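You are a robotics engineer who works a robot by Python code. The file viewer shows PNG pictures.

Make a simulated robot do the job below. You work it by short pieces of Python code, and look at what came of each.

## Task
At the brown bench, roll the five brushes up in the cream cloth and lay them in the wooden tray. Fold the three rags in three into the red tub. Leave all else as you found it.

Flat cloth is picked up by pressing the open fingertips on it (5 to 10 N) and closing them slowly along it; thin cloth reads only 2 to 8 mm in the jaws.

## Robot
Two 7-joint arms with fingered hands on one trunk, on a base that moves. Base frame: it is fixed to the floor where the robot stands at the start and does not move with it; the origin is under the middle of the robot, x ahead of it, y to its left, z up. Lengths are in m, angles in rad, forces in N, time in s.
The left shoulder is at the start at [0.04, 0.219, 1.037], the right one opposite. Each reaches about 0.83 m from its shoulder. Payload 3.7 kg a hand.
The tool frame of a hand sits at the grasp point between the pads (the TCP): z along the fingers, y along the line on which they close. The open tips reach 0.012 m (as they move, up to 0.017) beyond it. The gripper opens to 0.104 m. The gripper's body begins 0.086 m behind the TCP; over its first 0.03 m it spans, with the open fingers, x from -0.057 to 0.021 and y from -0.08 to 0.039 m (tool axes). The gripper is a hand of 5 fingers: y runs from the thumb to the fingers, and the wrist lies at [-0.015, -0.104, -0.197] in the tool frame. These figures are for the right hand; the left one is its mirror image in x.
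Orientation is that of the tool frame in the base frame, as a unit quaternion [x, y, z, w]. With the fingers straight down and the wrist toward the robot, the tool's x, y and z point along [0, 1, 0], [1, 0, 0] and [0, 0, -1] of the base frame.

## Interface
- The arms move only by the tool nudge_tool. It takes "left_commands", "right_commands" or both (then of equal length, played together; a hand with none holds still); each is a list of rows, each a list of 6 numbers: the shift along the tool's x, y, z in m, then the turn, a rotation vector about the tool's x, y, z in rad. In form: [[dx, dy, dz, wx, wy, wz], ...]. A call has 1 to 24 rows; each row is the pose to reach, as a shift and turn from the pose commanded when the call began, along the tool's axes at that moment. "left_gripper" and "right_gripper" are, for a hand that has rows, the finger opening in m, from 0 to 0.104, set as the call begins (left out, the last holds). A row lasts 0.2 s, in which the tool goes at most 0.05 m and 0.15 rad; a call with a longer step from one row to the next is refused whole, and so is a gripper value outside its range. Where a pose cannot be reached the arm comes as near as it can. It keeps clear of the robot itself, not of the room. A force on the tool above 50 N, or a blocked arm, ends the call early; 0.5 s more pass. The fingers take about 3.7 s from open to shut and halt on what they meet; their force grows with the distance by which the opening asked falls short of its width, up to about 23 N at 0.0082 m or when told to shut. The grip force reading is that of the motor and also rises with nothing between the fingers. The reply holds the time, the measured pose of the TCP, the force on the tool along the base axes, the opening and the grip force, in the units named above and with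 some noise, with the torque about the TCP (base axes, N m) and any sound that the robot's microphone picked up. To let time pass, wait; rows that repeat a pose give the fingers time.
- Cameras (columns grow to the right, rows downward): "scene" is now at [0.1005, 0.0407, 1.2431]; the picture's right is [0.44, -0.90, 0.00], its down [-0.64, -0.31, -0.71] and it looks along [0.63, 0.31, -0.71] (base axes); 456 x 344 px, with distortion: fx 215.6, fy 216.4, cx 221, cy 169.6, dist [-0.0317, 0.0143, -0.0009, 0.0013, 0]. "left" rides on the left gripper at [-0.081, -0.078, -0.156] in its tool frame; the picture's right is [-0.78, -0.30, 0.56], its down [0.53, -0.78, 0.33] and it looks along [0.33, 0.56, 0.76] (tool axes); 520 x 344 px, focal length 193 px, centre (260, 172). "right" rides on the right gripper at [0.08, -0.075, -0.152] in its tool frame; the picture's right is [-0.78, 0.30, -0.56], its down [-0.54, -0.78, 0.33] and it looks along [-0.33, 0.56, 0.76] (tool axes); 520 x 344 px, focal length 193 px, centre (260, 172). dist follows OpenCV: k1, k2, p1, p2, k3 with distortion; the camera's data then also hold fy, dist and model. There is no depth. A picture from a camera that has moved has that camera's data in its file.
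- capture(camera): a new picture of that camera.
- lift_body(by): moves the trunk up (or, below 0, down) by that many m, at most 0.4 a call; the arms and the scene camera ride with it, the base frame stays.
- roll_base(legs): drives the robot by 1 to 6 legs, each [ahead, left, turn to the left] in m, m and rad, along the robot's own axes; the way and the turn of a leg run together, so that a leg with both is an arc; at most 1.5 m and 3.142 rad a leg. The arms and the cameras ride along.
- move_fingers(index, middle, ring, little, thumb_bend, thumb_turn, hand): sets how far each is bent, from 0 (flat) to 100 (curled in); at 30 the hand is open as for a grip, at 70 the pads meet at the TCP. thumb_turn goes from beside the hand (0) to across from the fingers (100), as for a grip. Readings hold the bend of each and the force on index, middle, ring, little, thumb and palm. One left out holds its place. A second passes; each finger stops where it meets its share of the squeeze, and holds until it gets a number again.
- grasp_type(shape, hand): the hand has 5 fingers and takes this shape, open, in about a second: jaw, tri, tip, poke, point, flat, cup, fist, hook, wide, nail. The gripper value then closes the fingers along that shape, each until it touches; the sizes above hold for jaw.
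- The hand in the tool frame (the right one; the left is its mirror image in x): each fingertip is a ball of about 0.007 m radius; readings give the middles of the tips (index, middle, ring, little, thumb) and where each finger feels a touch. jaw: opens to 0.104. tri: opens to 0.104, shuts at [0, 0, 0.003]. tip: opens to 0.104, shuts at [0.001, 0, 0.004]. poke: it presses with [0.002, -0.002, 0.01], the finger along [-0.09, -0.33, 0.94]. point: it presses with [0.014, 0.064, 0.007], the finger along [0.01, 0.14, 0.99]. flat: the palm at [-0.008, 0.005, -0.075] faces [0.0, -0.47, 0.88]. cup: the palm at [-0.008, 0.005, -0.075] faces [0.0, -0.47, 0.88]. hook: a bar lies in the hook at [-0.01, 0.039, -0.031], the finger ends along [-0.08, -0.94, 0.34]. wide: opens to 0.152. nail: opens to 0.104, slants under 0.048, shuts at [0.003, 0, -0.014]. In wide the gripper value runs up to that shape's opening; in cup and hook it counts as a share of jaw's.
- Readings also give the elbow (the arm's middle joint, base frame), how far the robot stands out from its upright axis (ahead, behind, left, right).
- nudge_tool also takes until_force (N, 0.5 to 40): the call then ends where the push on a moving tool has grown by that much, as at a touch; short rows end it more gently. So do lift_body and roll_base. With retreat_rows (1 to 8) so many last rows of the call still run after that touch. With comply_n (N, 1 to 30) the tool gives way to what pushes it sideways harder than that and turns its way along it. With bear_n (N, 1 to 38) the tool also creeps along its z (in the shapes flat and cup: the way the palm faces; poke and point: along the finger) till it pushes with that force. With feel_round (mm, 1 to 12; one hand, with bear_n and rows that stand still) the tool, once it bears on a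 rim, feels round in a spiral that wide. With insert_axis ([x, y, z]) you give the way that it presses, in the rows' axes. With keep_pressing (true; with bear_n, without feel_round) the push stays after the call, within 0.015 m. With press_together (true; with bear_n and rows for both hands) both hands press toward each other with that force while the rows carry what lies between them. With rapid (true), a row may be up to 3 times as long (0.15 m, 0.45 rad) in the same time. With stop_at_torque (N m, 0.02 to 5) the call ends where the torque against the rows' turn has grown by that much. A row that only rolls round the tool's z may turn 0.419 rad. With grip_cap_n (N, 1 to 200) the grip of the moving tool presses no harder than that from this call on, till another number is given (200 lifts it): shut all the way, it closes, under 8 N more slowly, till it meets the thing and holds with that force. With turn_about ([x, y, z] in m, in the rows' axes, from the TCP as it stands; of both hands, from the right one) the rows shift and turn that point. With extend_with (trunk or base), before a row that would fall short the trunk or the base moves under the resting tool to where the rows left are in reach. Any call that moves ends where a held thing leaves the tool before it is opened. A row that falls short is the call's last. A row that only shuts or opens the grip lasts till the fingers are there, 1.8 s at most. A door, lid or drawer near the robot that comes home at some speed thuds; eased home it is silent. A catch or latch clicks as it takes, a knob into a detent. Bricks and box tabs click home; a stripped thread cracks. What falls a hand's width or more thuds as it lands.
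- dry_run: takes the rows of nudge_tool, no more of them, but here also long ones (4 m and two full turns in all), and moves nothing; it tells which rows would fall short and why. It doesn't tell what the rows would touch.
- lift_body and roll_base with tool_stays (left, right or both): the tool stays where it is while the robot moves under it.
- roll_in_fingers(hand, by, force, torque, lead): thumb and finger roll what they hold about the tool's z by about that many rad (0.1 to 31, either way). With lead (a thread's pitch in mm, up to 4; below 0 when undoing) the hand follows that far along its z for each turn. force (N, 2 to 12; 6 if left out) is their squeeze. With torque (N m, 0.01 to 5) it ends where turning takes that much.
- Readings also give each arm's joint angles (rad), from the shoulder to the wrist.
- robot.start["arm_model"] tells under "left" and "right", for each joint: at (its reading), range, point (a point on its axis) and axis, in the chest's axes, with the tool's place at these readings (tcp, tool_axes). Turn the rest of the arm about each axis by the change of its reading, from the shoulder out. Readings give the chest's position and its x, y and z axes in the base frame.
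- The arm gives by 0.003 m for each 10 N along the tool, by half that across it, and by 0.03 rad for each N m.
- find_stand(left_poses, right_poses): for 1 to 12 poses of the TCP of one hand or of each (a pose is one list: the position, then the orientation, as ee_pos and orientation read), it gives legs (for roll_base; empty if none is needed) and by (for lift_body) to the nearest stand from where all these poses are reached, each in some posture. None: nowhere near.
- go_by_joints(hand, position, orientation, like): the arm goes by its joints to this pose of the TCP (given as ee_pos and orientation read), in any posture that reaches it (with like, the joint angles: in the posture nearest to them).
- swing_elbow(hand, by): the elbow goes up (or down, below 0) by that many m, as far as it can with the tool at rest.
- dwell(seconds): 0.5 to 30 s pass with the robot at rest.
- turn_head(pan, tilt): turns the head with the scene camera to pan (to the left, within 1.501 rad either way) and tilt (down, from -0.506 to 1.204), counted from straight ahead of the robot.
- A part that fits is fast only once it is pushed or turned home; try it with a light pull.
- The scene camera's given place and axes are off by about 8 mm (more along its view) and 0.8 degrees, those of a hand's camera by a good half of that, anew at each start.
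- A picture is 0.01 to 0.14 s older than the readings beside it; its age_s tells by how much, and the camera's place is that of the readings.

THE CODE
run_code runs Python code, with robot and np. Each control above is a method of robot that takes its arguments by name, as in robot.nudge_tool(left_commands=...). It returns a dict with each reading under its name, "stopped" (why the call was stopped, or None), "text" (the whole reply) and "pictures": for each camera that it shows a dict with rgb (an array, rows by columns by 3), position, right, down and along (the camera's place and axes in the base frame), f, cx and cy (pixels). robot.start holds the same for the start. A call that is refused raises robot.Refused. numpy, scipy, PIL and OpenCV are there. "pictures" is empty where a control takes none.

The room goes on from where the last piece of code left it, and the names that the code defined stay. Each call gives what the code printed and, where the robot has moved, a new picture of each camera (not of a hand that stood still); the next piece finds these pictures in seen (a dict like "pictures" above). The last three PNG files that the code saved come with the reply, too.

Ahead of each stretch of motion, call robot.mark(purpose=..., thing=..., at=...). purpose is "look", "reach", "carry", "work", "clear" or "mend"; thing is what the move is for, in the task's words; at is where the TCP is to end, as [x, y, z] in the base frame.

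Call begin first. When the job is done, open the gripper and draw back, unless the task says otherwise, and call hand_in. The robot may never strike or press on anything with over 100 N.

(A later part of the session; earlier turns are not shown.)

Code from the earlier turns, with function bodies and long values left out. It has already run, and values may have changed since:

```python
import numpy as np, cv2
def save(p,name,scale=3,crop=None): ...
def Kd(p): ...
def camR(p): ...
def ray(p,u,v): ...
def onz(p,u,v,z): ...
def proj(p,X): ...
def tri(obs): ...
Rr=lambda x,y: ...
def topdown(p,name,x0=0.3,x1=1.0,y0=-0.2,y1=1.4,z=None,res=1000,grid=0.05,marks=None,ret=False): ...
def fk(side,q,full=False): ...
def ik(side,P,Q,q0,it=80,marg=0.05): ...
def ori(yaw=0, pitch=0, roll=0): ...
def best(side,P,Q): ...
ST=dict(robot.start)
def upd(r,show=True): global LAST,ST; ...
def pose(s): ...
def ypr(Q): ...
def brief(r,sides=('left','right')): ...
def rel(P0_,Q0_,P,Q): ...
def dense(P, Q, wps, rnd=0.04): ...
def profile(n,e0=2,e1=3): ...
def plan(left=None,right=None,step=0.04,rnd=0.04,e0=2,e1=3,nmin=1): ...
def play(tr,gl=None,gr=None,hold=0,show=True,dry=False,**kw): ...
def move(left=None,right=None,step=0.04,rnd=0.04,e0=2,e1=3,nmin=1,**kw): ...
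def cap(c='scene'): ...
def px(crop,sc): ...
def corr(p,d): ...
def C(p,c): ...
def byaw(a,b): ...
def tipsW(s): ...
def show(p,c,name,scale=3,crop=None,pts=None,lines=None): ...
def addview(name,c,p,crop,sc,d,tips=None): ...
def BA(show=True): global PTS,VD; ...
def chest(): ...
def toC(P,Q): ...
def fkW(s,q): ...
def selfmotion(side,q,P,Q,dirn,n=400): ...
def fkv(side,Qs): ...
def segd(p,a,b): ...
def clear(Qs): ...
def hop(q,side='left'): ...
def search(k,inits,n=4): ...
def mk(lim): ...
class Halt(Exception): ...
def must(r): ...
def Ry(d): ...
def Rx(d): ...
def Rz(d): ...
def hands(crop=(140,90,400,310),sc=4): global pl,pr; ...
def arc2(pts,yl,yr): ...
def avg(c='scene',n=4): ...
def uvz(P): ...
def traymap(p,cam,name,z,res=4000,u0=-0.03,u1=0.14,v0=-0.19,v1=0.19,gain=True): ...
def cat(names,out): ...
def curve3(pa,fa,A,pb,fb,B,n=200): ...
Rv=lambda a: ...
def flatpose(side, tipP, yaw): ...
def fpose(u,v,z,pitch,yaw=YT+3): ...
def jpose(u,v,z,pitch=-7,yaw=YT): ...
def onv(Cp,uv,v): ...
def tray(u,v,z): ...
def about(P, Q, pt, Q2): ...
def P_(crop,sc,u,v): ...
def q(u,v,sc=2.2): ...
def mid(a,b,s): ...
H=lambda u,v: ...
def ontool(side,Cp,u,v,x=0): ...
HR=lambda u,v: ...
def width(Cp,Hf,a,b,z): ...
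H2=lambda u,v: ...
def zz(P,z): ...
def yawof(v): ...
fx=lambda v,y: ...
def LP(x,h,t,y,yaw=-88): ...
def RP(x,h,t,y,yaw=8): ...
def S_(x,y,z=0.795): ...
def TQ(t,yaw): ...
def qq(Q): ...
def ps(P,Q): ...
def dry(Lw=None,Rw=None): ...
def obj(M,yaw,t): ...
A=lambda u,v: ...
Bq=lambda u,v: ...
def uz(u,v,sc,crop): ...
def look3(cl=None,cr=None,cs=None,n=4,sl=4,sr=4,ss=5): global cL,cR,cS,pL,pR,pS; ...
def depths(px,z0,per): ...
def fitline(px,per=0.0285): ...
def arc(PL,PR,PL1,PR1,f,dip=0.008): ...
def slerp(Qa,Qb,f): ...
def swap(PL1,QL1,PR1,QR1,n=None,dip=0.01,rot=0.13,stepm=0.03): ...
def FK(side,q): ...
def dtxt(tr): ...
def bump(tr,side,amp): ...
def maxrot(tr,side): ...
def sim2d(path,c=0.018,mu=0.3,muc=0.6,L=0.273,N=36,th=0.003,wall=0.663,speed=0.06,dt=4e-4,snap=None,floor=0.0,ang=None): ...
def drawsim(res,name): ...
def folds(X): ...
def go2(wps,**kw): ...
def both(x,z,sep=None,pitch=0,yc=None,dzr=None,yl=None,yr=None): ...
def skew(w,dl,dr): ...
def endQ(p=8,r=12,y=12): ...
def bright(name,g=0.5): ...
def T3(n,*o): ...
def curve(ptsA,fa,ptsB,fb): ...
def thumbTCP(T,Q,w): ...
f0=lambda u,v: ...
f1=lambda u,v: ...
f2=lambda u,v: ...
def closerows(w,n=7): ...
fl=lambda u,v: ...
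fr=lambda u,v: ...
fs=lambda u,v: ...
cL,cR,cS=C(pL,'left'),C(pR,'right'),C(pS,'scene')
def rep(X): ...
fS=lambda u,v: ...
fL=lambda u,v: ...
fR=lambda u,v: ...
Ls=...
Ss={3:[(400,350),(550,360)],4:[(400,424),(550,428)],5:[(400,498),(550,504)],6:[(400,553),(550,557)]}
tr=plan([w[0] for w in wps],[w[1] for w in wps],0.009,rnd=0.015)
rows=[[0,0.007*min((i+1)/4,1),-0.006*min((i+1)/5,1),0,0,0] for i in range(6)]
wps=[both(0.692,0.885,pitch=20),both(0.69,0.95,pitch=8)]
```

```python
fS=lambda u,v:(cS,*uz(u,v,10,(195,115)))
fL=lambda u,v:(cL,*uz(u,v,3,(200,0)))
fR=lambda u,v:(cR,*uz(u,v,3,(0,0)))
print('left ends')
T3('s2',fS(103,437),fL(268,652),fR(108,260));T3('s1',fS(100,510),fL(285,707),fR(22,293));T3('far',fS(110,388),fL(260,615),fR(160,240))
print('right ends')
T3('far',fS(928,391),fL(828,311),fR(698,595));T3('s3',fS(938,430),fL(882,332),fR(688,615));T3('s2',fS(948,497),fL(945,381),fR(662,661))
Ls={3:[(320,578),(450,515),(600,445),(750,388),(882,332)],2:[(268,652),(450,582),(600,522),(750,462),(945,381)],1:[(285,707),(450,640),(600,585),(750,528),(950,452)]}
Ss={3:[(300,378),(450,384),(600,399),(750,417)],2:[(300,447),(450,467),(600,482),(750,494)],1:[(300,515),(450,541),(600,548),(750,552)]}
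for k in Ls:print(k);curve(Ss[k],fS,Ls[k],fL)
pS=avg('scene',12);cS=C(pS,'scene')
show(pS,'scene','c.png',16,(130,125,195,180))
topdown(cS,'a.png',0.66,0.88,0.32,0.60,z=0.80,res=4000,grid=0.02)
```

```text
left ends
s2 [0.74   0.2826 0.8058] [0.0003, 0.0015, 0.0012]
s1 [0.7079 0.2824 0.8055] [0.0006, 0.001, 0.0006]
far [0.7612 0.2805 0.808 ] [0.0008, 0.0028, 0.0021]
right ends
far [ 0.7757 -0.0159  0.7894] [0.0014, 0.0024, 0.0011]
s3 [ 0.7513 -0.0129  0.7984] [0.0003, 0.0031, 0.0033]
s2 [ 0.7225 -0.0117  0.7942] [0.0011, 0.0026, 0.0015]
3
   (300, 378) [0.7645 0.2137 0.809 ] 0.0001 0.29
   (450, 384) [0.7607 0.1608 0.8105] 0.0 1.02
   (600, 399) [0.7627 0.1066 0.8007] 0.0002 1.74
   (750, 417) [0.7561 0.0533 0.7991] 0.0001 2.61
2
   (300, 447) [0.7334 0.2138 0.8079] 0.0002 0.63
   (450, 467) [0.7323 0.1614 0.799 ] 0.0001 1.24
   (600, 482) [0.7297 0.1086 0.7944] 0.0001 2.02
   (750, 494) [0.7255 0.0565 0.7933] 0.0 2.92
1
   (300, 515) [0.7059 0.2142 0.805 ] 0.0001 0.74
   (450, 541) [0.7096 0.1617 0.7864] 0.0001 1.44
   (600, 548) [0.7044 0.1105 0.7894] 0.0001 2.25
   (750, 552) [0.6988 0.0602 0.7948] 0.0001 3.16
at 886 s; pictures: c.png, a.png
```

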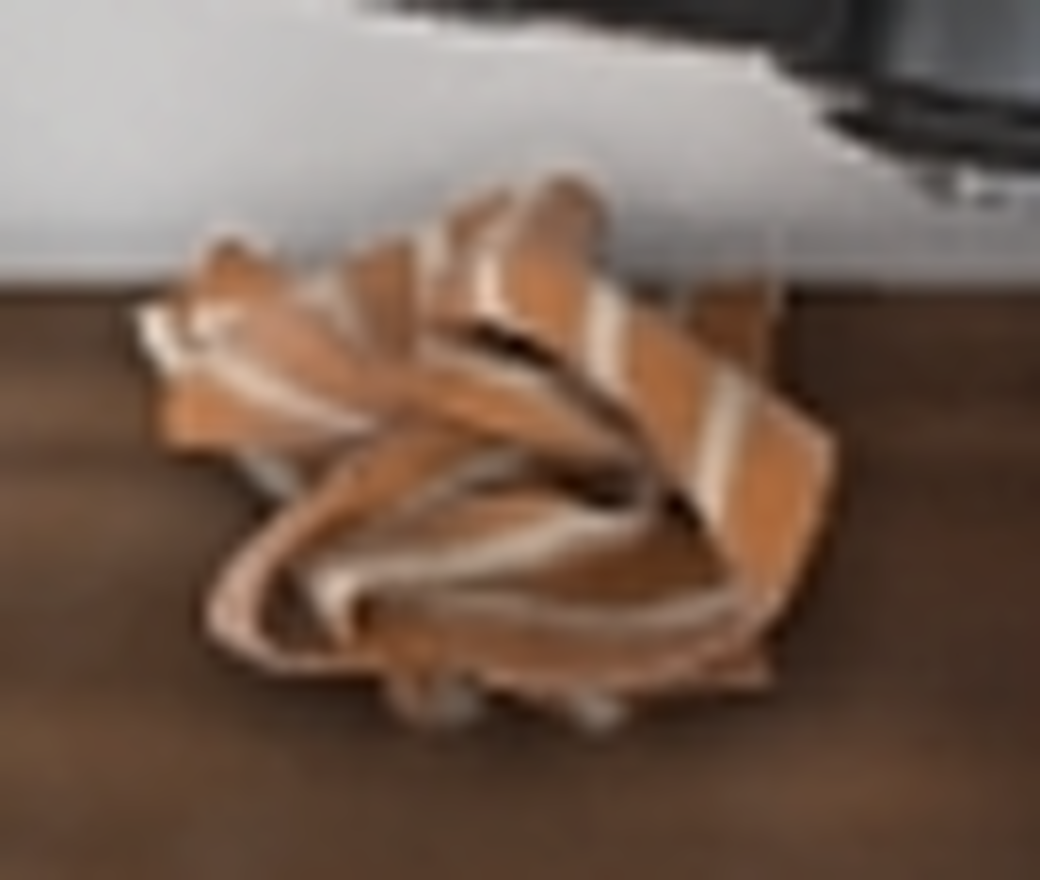

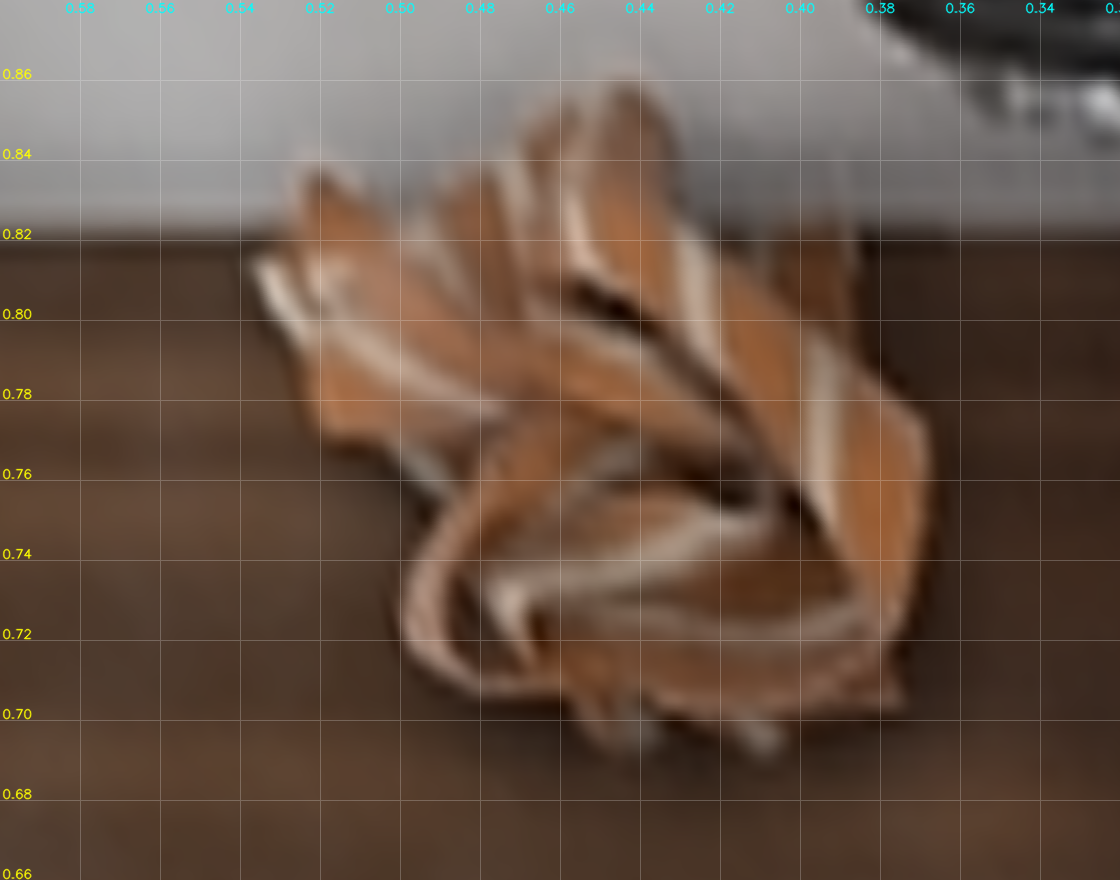

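```python
Lw=[(np.array([0.70,0.53,0.915]),ori(0))];Rw=[(np.array([0.68,0.25,0.94]),ori(28))]
tr=plan(Lw,Rw,0.035);print(len(tr['left']),dtxt(tr))
robot.mark(purpose='reach',thing='orange rag',at=[0.70,0.53,0.915])
r=play(tr,hold=1)
look3(None,None,(110,100,230,200),6,2,2,8)
```

```text
10 every row is in reach
t 888.8 stopped: None
  L [0.7002 0.5297 0.9138] [-0.   0.1 -0.2] F [0.0, 0.2, 0.6] w 0.0244 g 0.1 ff [0.1, 0.0, 0.0, 0.1, 0.1, 0.0]
  R [0.6809 0.2495 0.9397] [27.8 -0.  -0.2] F [0.7, -0.5, 0.3] w 0.0252 g 0.1 ff [0.0, 0.0, 0.1, 0.0, 0.0, 0.0]
at 889 s; pictures: scene, right, left, a.png, b.png, c.png
```

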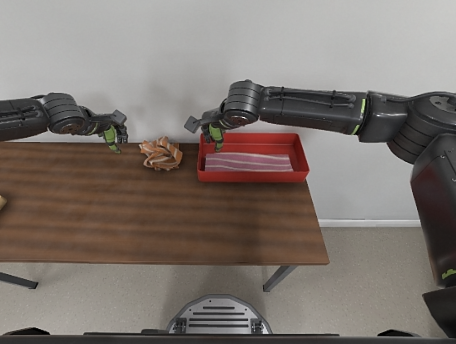

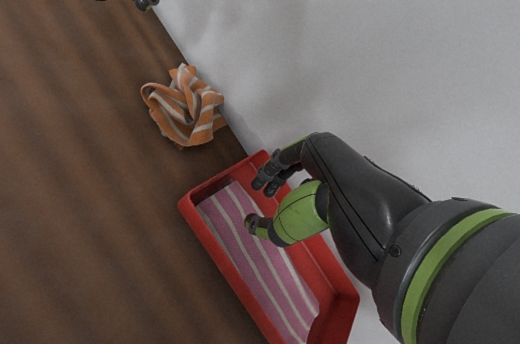

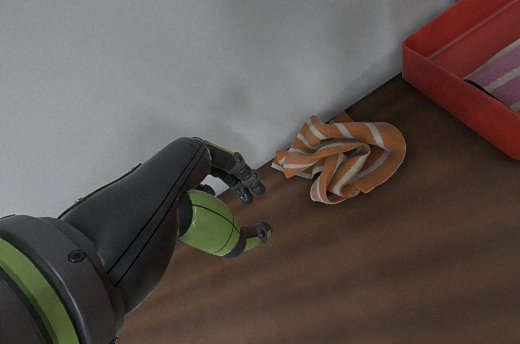

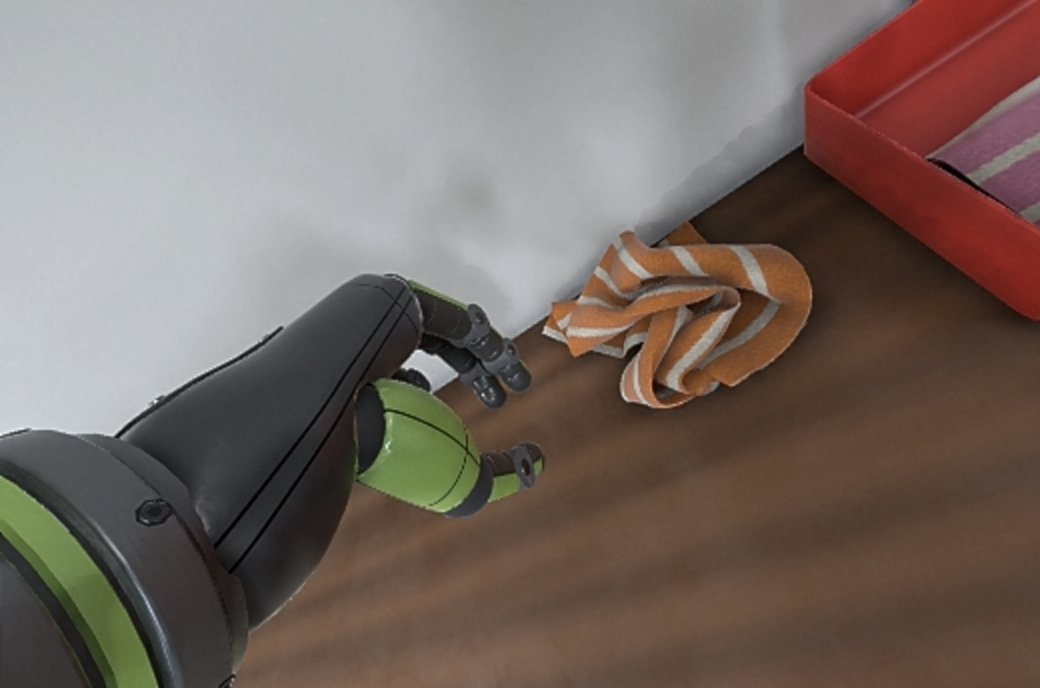

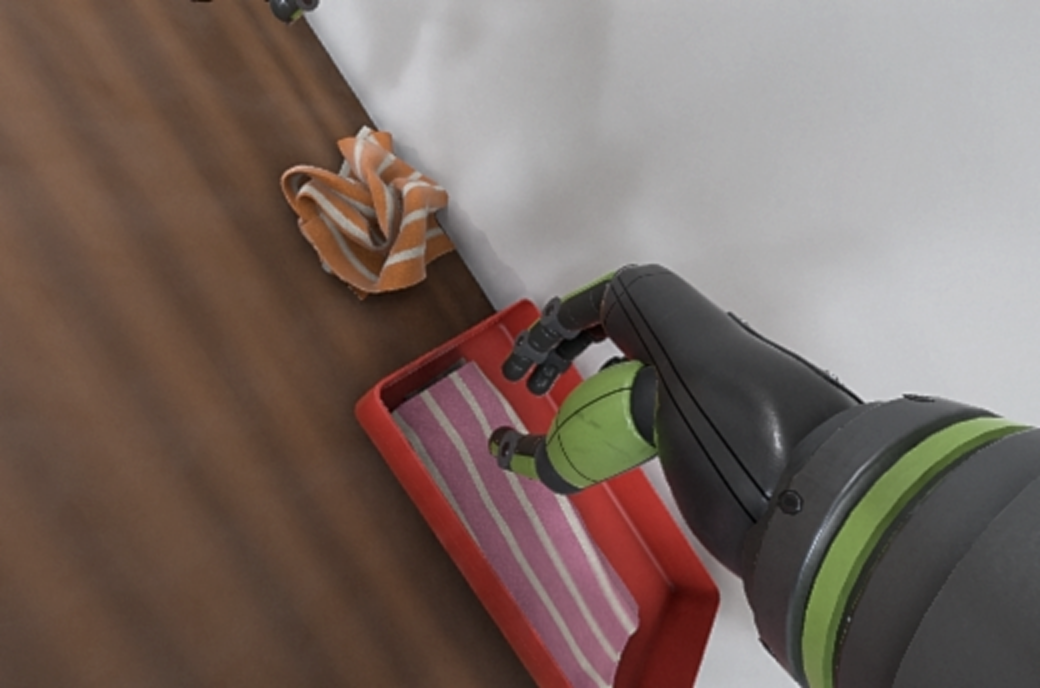

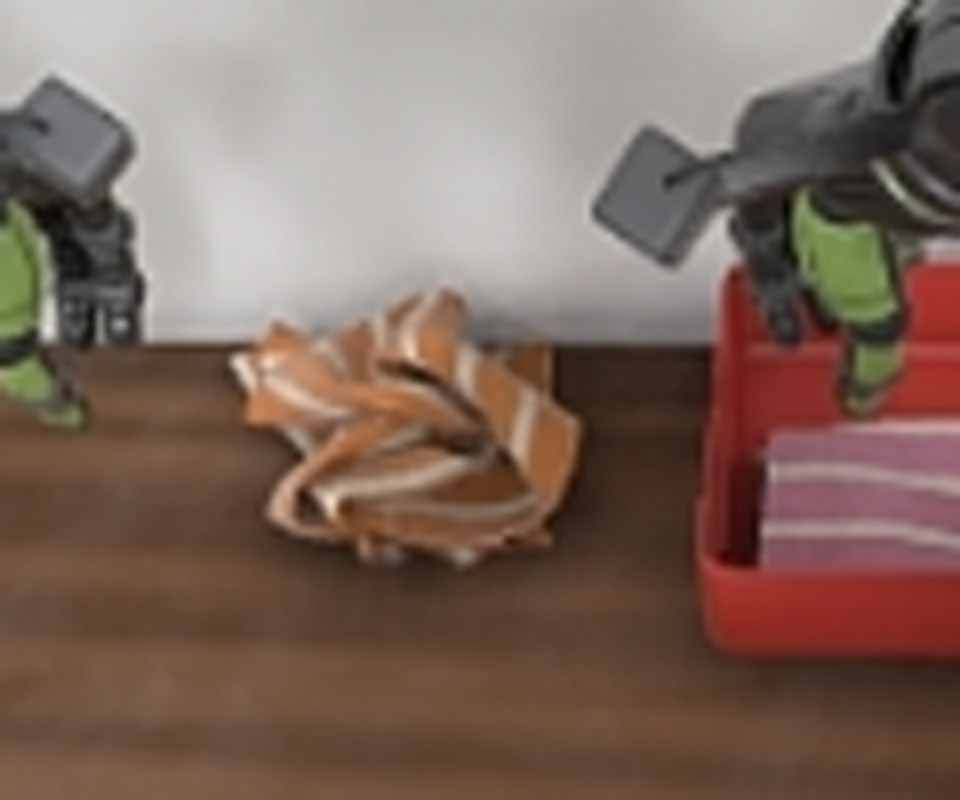

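```python
look3((262,100,417,215),(130,52,240,160),(130,125,195,180),12,9,10,16)
```

```text
at 889 s; pictures: a.png, b.png, c.png
```

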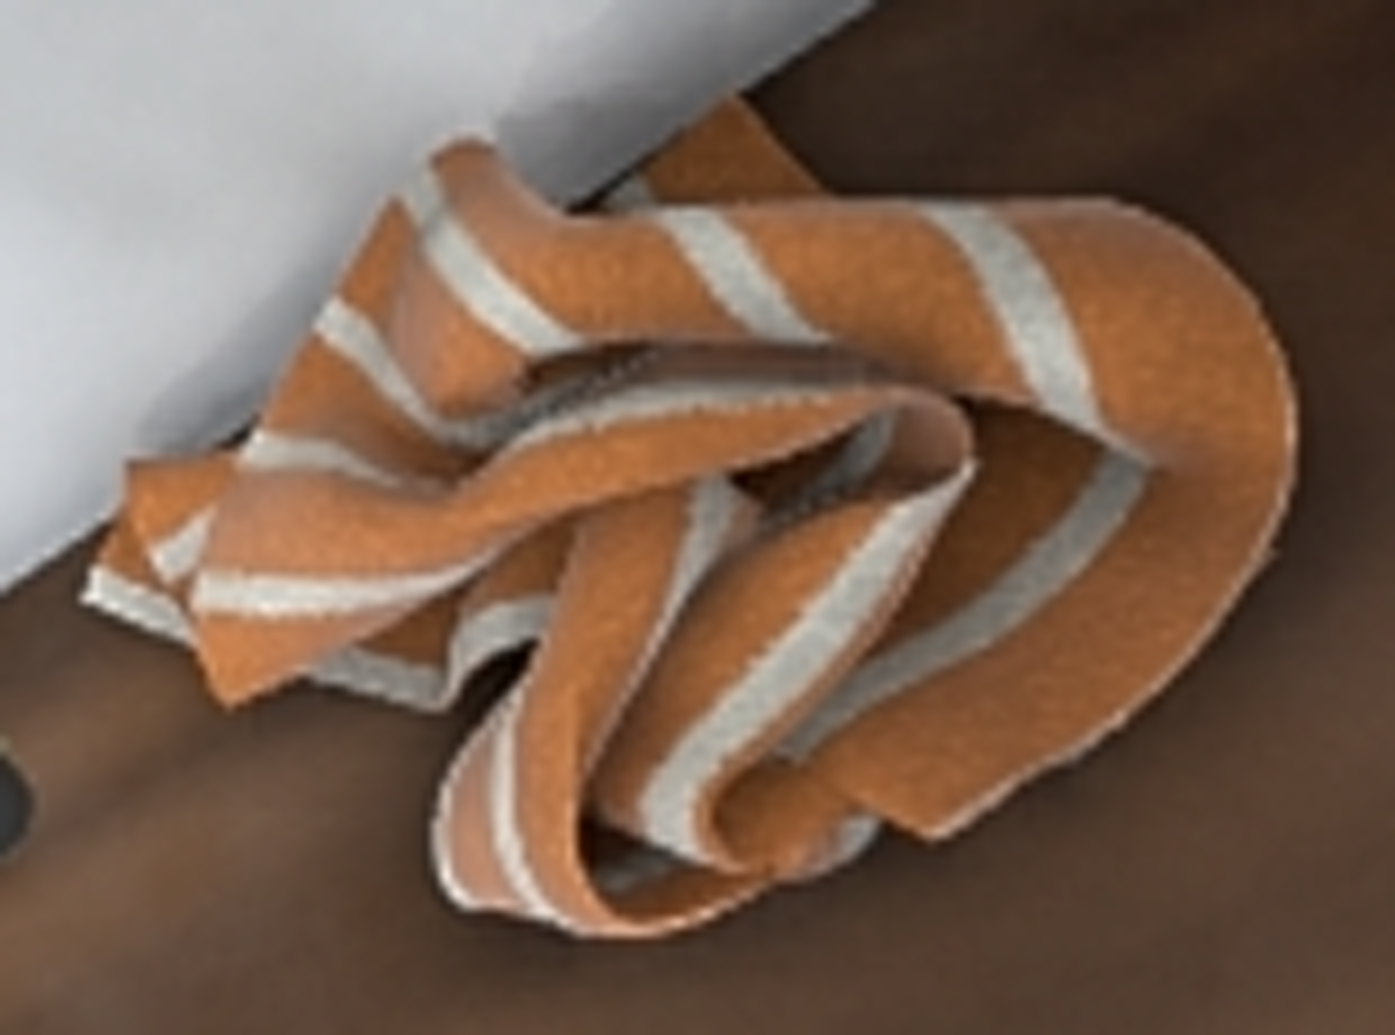

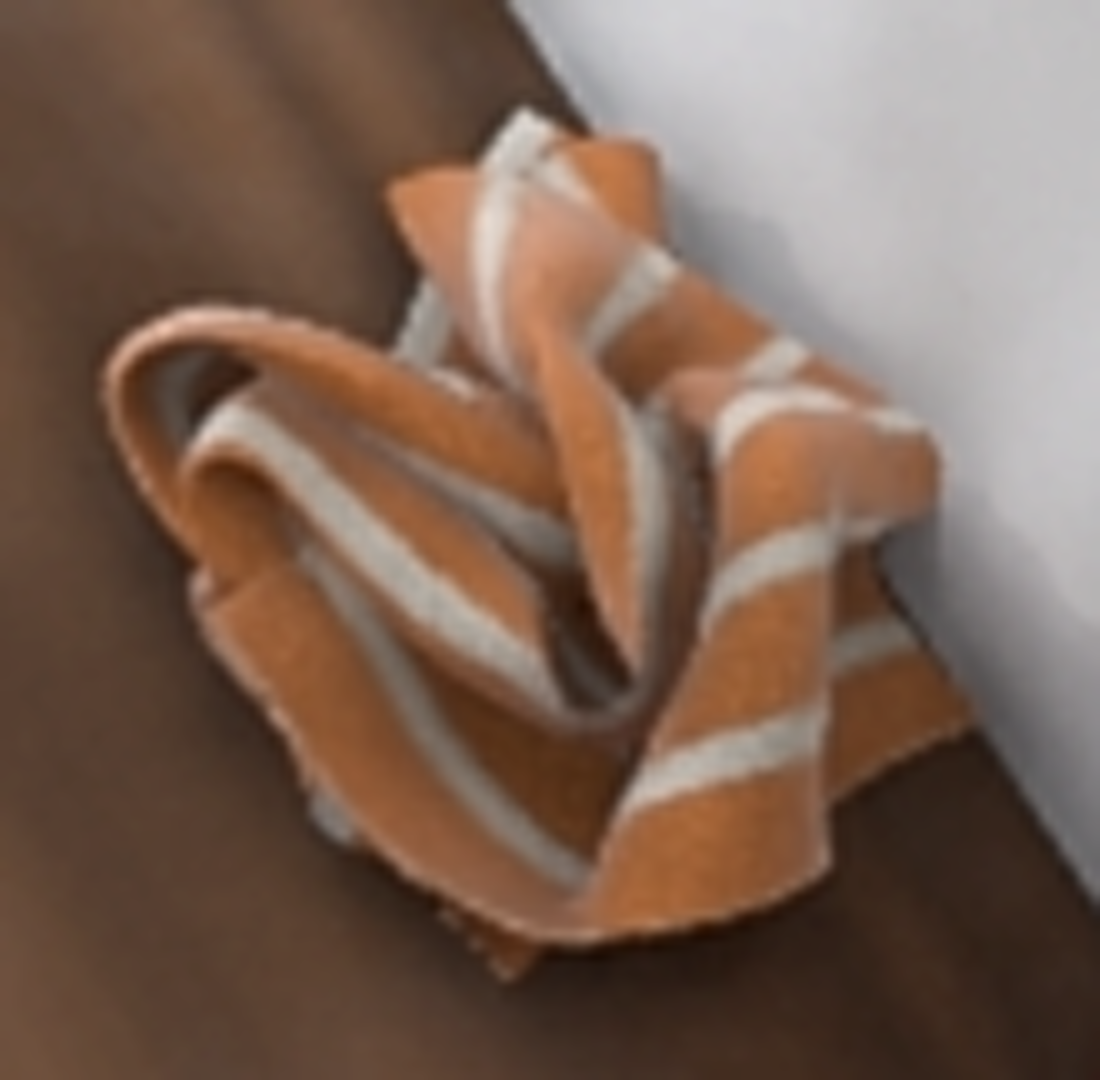

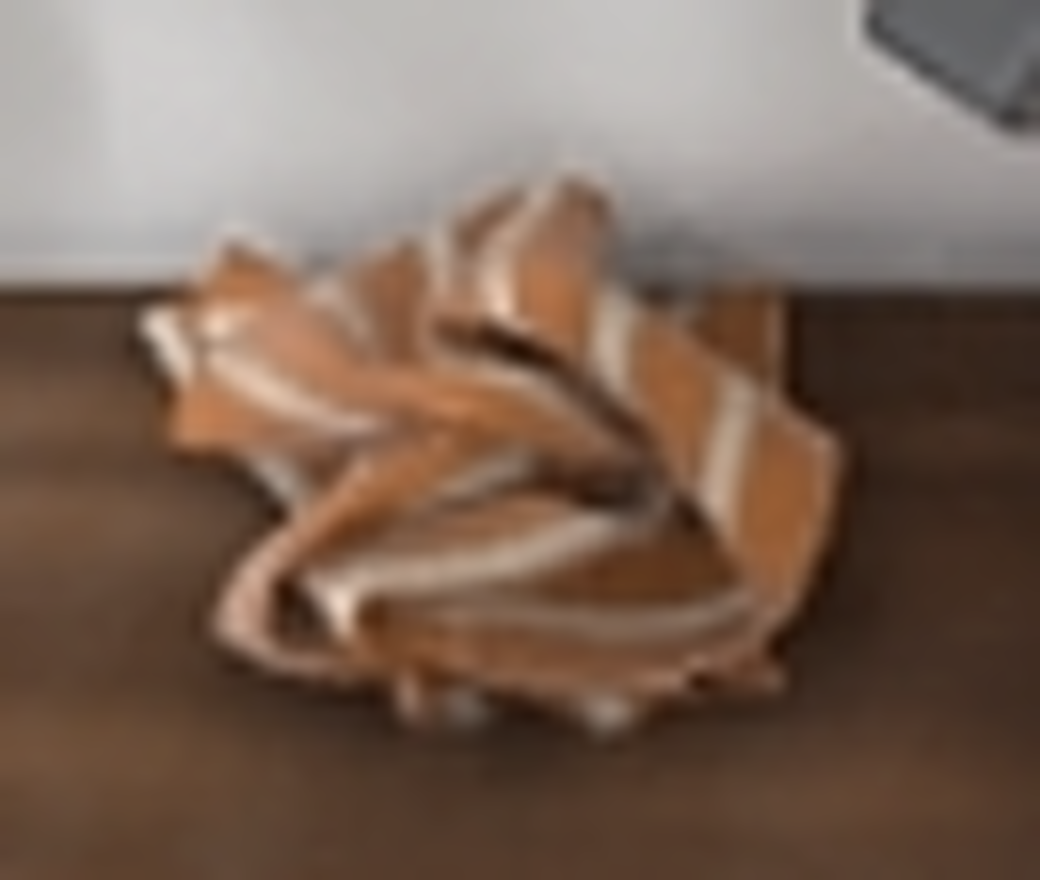

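```python
fS=lambda u,v:(cS,*uz(u,v,16,(130,125)))
fL=lambda u,v:(cL,*uz(u,v,9,(262,100)))
fR=lambda u,v:(cR,*uz(u,v,10,(130,52)))
W1=T3('W1',fL(83,600),fR(528,108),fS(140,316))
T3('fold a',fL(232,711),fR(387,188),fS(170,442))
T3('fold b',fL(127,461),fR(650,143),fS(232,240))
T3('white hem kink',fL(440,710),fR(392,355),fS(290,500))
T3('P2',fL(735,92),fR(977,720),fS(780,290))
T3('hem fold',fL(935,841),fR(210,617))
T3('P1 SR',fR(831,866),fS(838,440))
Lh=[(560,212),(800,198),(1000,197),(1100,198),(1180,222),(1250,285),(1290,370),(1298,440),(1285,520),(1230,620),(1130,712),(1030,782),(935,841)]
print('R-L');curve([(835,520),(830,620),(828,720),(828,800),(831,866),(760,895),(680,930),(570,945),(480,922),(400,870),(320,785),(260,690)],fR,Lh,fL)
print('stripes')
T3('s9 side',fL(955,203),fR(826,722),fS(742,372));T3('s8 side',fL(685,210),fR(836,540),fS(615,290))
T3('s9 in',fL(1075,415),fR(632,795),fS(715,510))
T3('s9 in2',fL(1140,468),fR(585,885),fS(750,595))
```

```text
W1 [0.8218 0.5418 0.7889] [0.001, 0.0021, 0.0019]
fold a [0.7772 0.5219 0.7952] [0.0016, 0.0014, 0.0018]
fold b [0.8268 0.5151 0.8097] [0.0019, 0.0027, 0.0017]
white hem kink [0.7552 0.4878 0.7989] [0.0008, 0.0022, 0.0029]
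P2 [0.8309 0.3905 0.7904] [0.0015, 0.0022, 0.0009]
hem fold [0.6922 0.4365 0.8162] [0.0009, 0.0009]
P1 SR [0.7596 0.3654 0.8168] [0.0001, 0.0001]
R-L
   (835, 520) [0.7876 0.416  0.8361] 0.0001 0.44
   (830, 620) [0.7769 0.4004 0.8329] 0.0 1.04
   (828, 720) [0.7712 0.3872 0.8242] 0.0001 1.65
   (828, 800) [0.7667 0.3763 0.817 ] 0.0 2.29
   (831, 866) [0.7651 0.3677 0.8088] 0.0 3.01
   (760, 895) [0.7443 0.3654 0.8168] 0.0 4.49
   (680, 930) [0.7307 0.3665 0.8119] 0.0001 5.7
   (570, 945) [0.7173 0.374  0.8025] 0.0 7.51
   (480, 922) [0.7093 0.3851 0.7964] 0.0001 8.67
   (400, 870) [0.705  0.3997 0.7914] 0.0001 9.67
   (320, 785) [0.7018 0.4177 0.7912] 0.0001 10.8
   (260, 690) [0.6977 0.4307 0.8018] 0.0 11.64
stripes
s9 side [0.7668 0.3857 0.8289] [0.0014, 0.0005, 0.0012]
s8 side [0.7866 0.4143 0.8348] [0.0004, 0.0011, 0.0014]
s9 in [0.7352 0.3896 0.8179] [0.0016, 0.0014, 0.0024]
s9 in2 [0.7307 0.3847 0.7969] [0.0008, 0.0018, 0.0011]
at 889 s; pictures: none, as the robot has not moved
```

```python
Q=ori(70,25)
def tT(T,Q): return np.array(T)-Q@np.array([0,-0.008,0.003])
Rw=[(tT([0.744,0.345,0.875],Q),Q),(tT([0.745,0.350,0.80],Q),Q),(tT([0.754,0.378,0.80],Q),Q),(tT([0.754,0.380,0.84],ori(70,42)),ori(70,42))]
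print(dtxt(plan(None,Rw,0.03,rnd=0.002)))
print({k:v for k,v in ST.items() if k.startswith('right') and k not in ('right_joint_angles',)})
```

```text
every row is in reach
{'right_ee_pos': [0.6809, 0.2495, 0.9397], 'right_orientation': [0.516, 0.856, -0.001, 0.001], 'right_wrist_force': [0.7, -0.5, 0.3], 'right_ft_torque': [0.06, 0.11, 0.05], 'right_width': 0.0252, 'right_grasp_force': 0.1, 'right_shape': 'tri', 'right_bend': [61.0, 61.0, 95.0, 96.0, 60.0, 100.0], 'right_finger forces': [0.0, 0.0, 0.1, 0.0, 0.0, 0.0], 'right_fingertips': [[0.0078, 0.0185, 0.0039], [-0.0099, 0.0206, 0.0041], [-0.0256, -0.0065, -0.0554], [-0.0364, -0.0078, -0.0623], [0.0006, -0.0207, 0.003]], 'right_joint angles': [1.536, 0.38, -1.655, 1.656, 1.009, -1.052, 0.958], 'right_elbow': [0.4888, -0.087, 1.1671], "right joints allow a turn about the tool's z of": [2.269, -1.92], 'right_mean force': [0.64, -0.11, 0.31], 'right_touch': [[0.0095, 0.0083, -0.0035], None, None, None, [-0.0012, -0.0096, 0.0024]], 'right hand out of reach, approached as far as the arm can': 'row 7 (row 7: joint 4 at its end (1 is at the shoulder); short by 0.014 m and 0.0 rad)'}
at 889 s; pictures: scene
```

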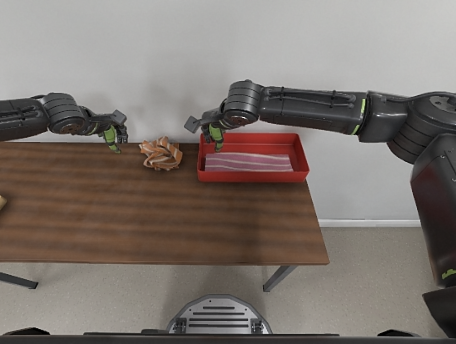

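```python
Q=ori(70,25);P=tT([0.744,0.345,0.88],Q)
robot.mark(purpose='reach',thing='orange rag',at=P.round(3).tolist())
r=move(right=[(P,Q)],step=0.025)
r=upd(robot.move_fingers(hand='right',index=18,middle=18,thumb_bend=68))
print(ST['right_bend'],ST['right_fingertips'],tipsW('right').round(4))
look3((262,0,520,215),(130,80,400,290),(130,85,260,190),6,5,5,10)
```

```text
t 891.8 stopped: None
  R [0.7457 0.3508 0.8855] [70.2 25.   0. ] F [1.1, -0.8, 0.1] w 0.0252 g 0.1 ff [0.0, 0.0, 0.0, 0.1, 0.1, 0.0]
t 893.1 stopped: None
  L [0.7003 0.5298 0.9136] [-0.   0.1 -0.2] F [-0.2, 0.4, 0.6] w 0.0244 g 0.1 ff [0.0, 0.0, 0.0, 0.0, 0.0, 0.1]
  R [0.7457 0.3507 0.8856] [70.2 25.   0. ] F [1.2, -0.6, 0.1] w 0.041 g 0.0 ff [0.0, 0.0, 0.1, 0.0, 0.1, 0.0]
[40.0, 39.0, 95.0, 96.0, 68.0, 100.0] [[0.0062, 0.0443, 0.0039], [-0.0103, 0.0452, 0.0074], [-0.0256, -0.0065, -0.0554], [-0.0364, -0.0078, -0.0623], [0.001, -0.0097, 0.0027]] [[0.754  0.3921 0.9008]
 [0.7703 0.3887 0.898 ]
 [0.7599 0.3145 0.9331]
 [0.7687 0.307  0.9388]
 [0.7422 0.3438 0.8791]]
at 893 s; pictures: scene, right, a.png, b.png, c.png
```

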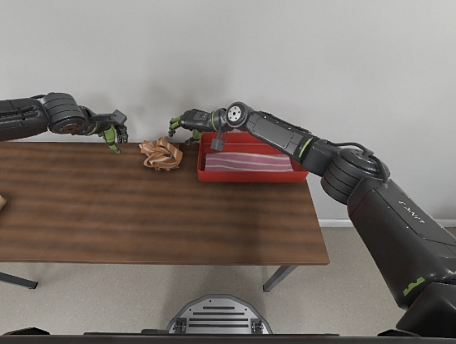

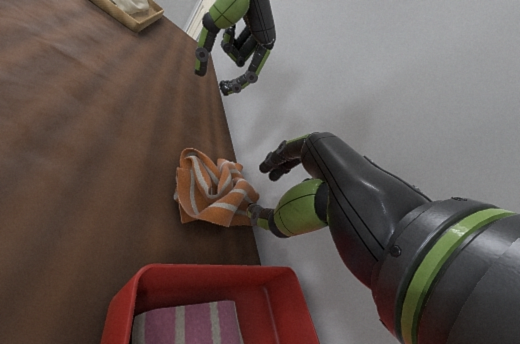

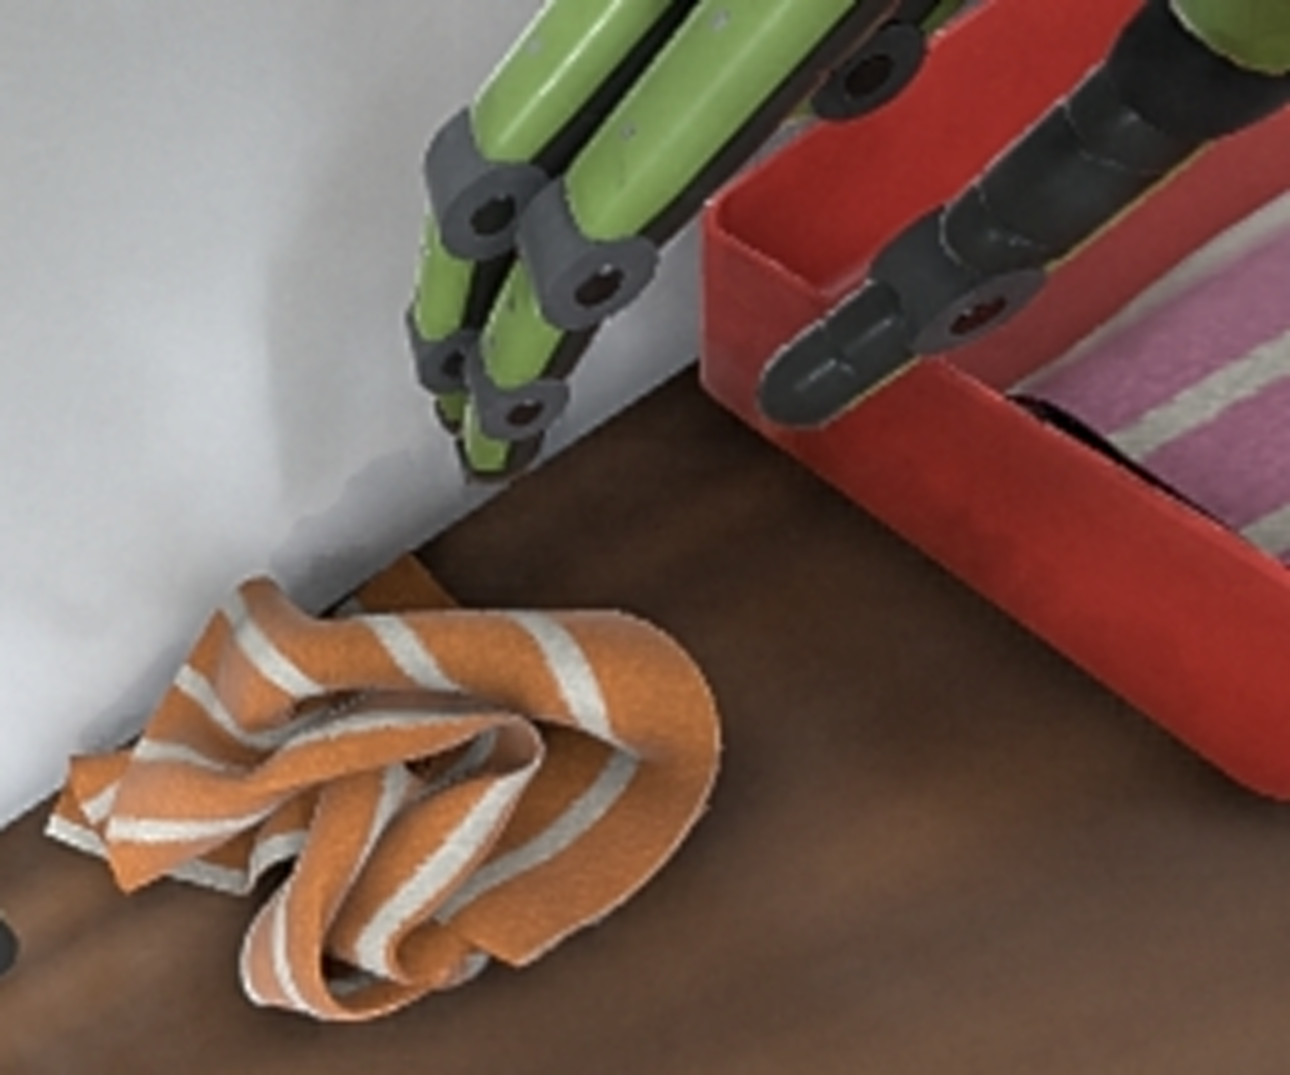

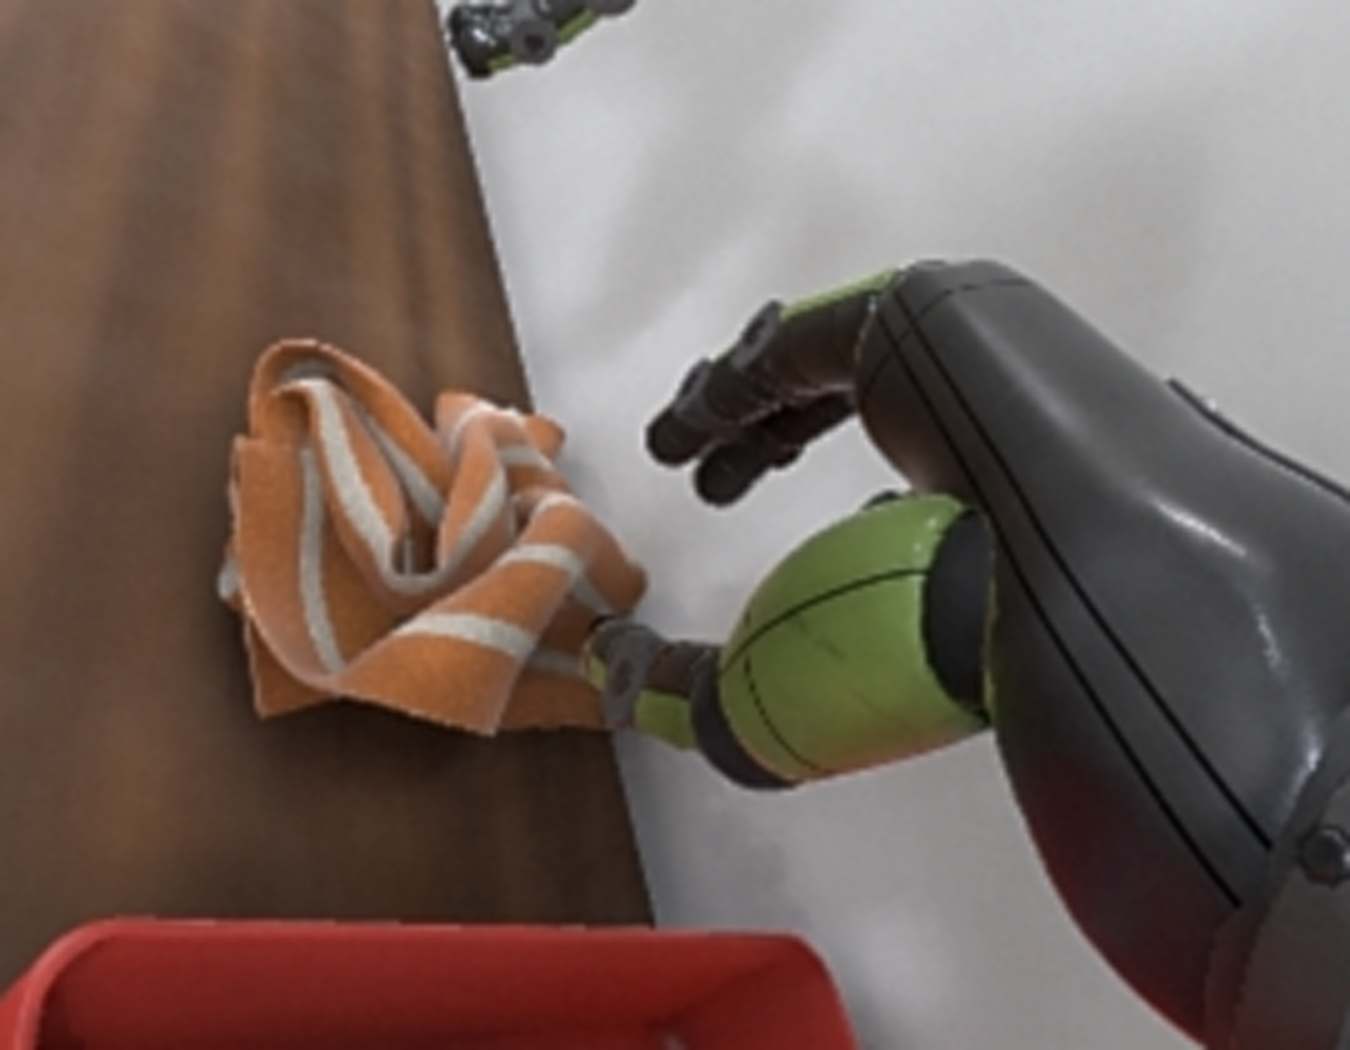

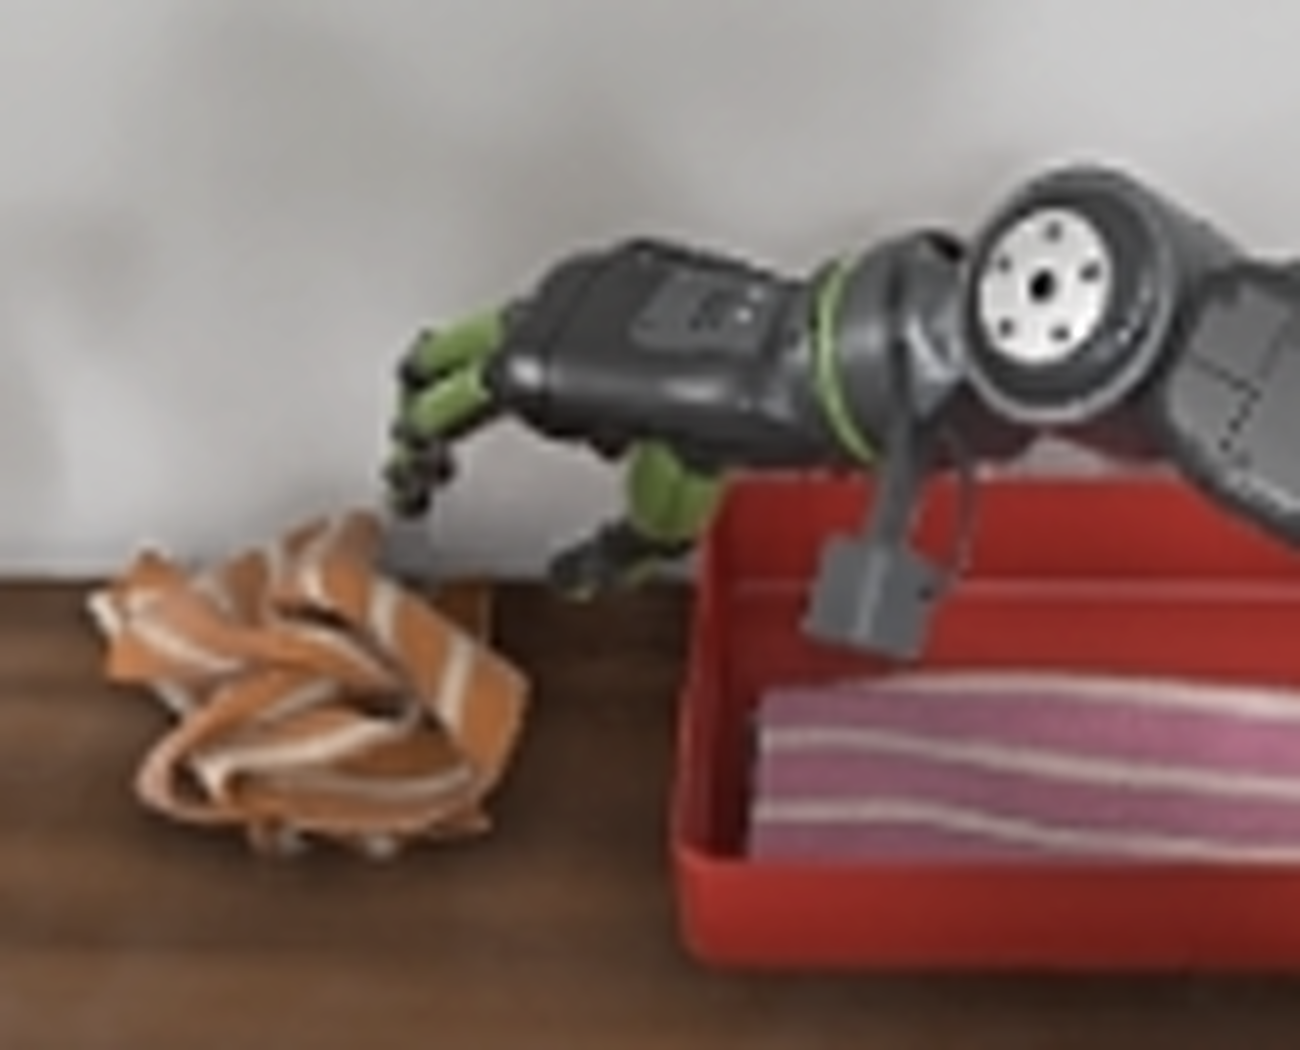

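```python
r=robot.capture(camera='right');print({k:r[k] for k in r if 'bend' in k or 'fingertips' in k})
look3((305,150,415,215),(165,140,245,235),(135,145,190,178),12,12,12,22)
```

```text
{}
at 893 s; pictures: a.png, b.png, c.png
```

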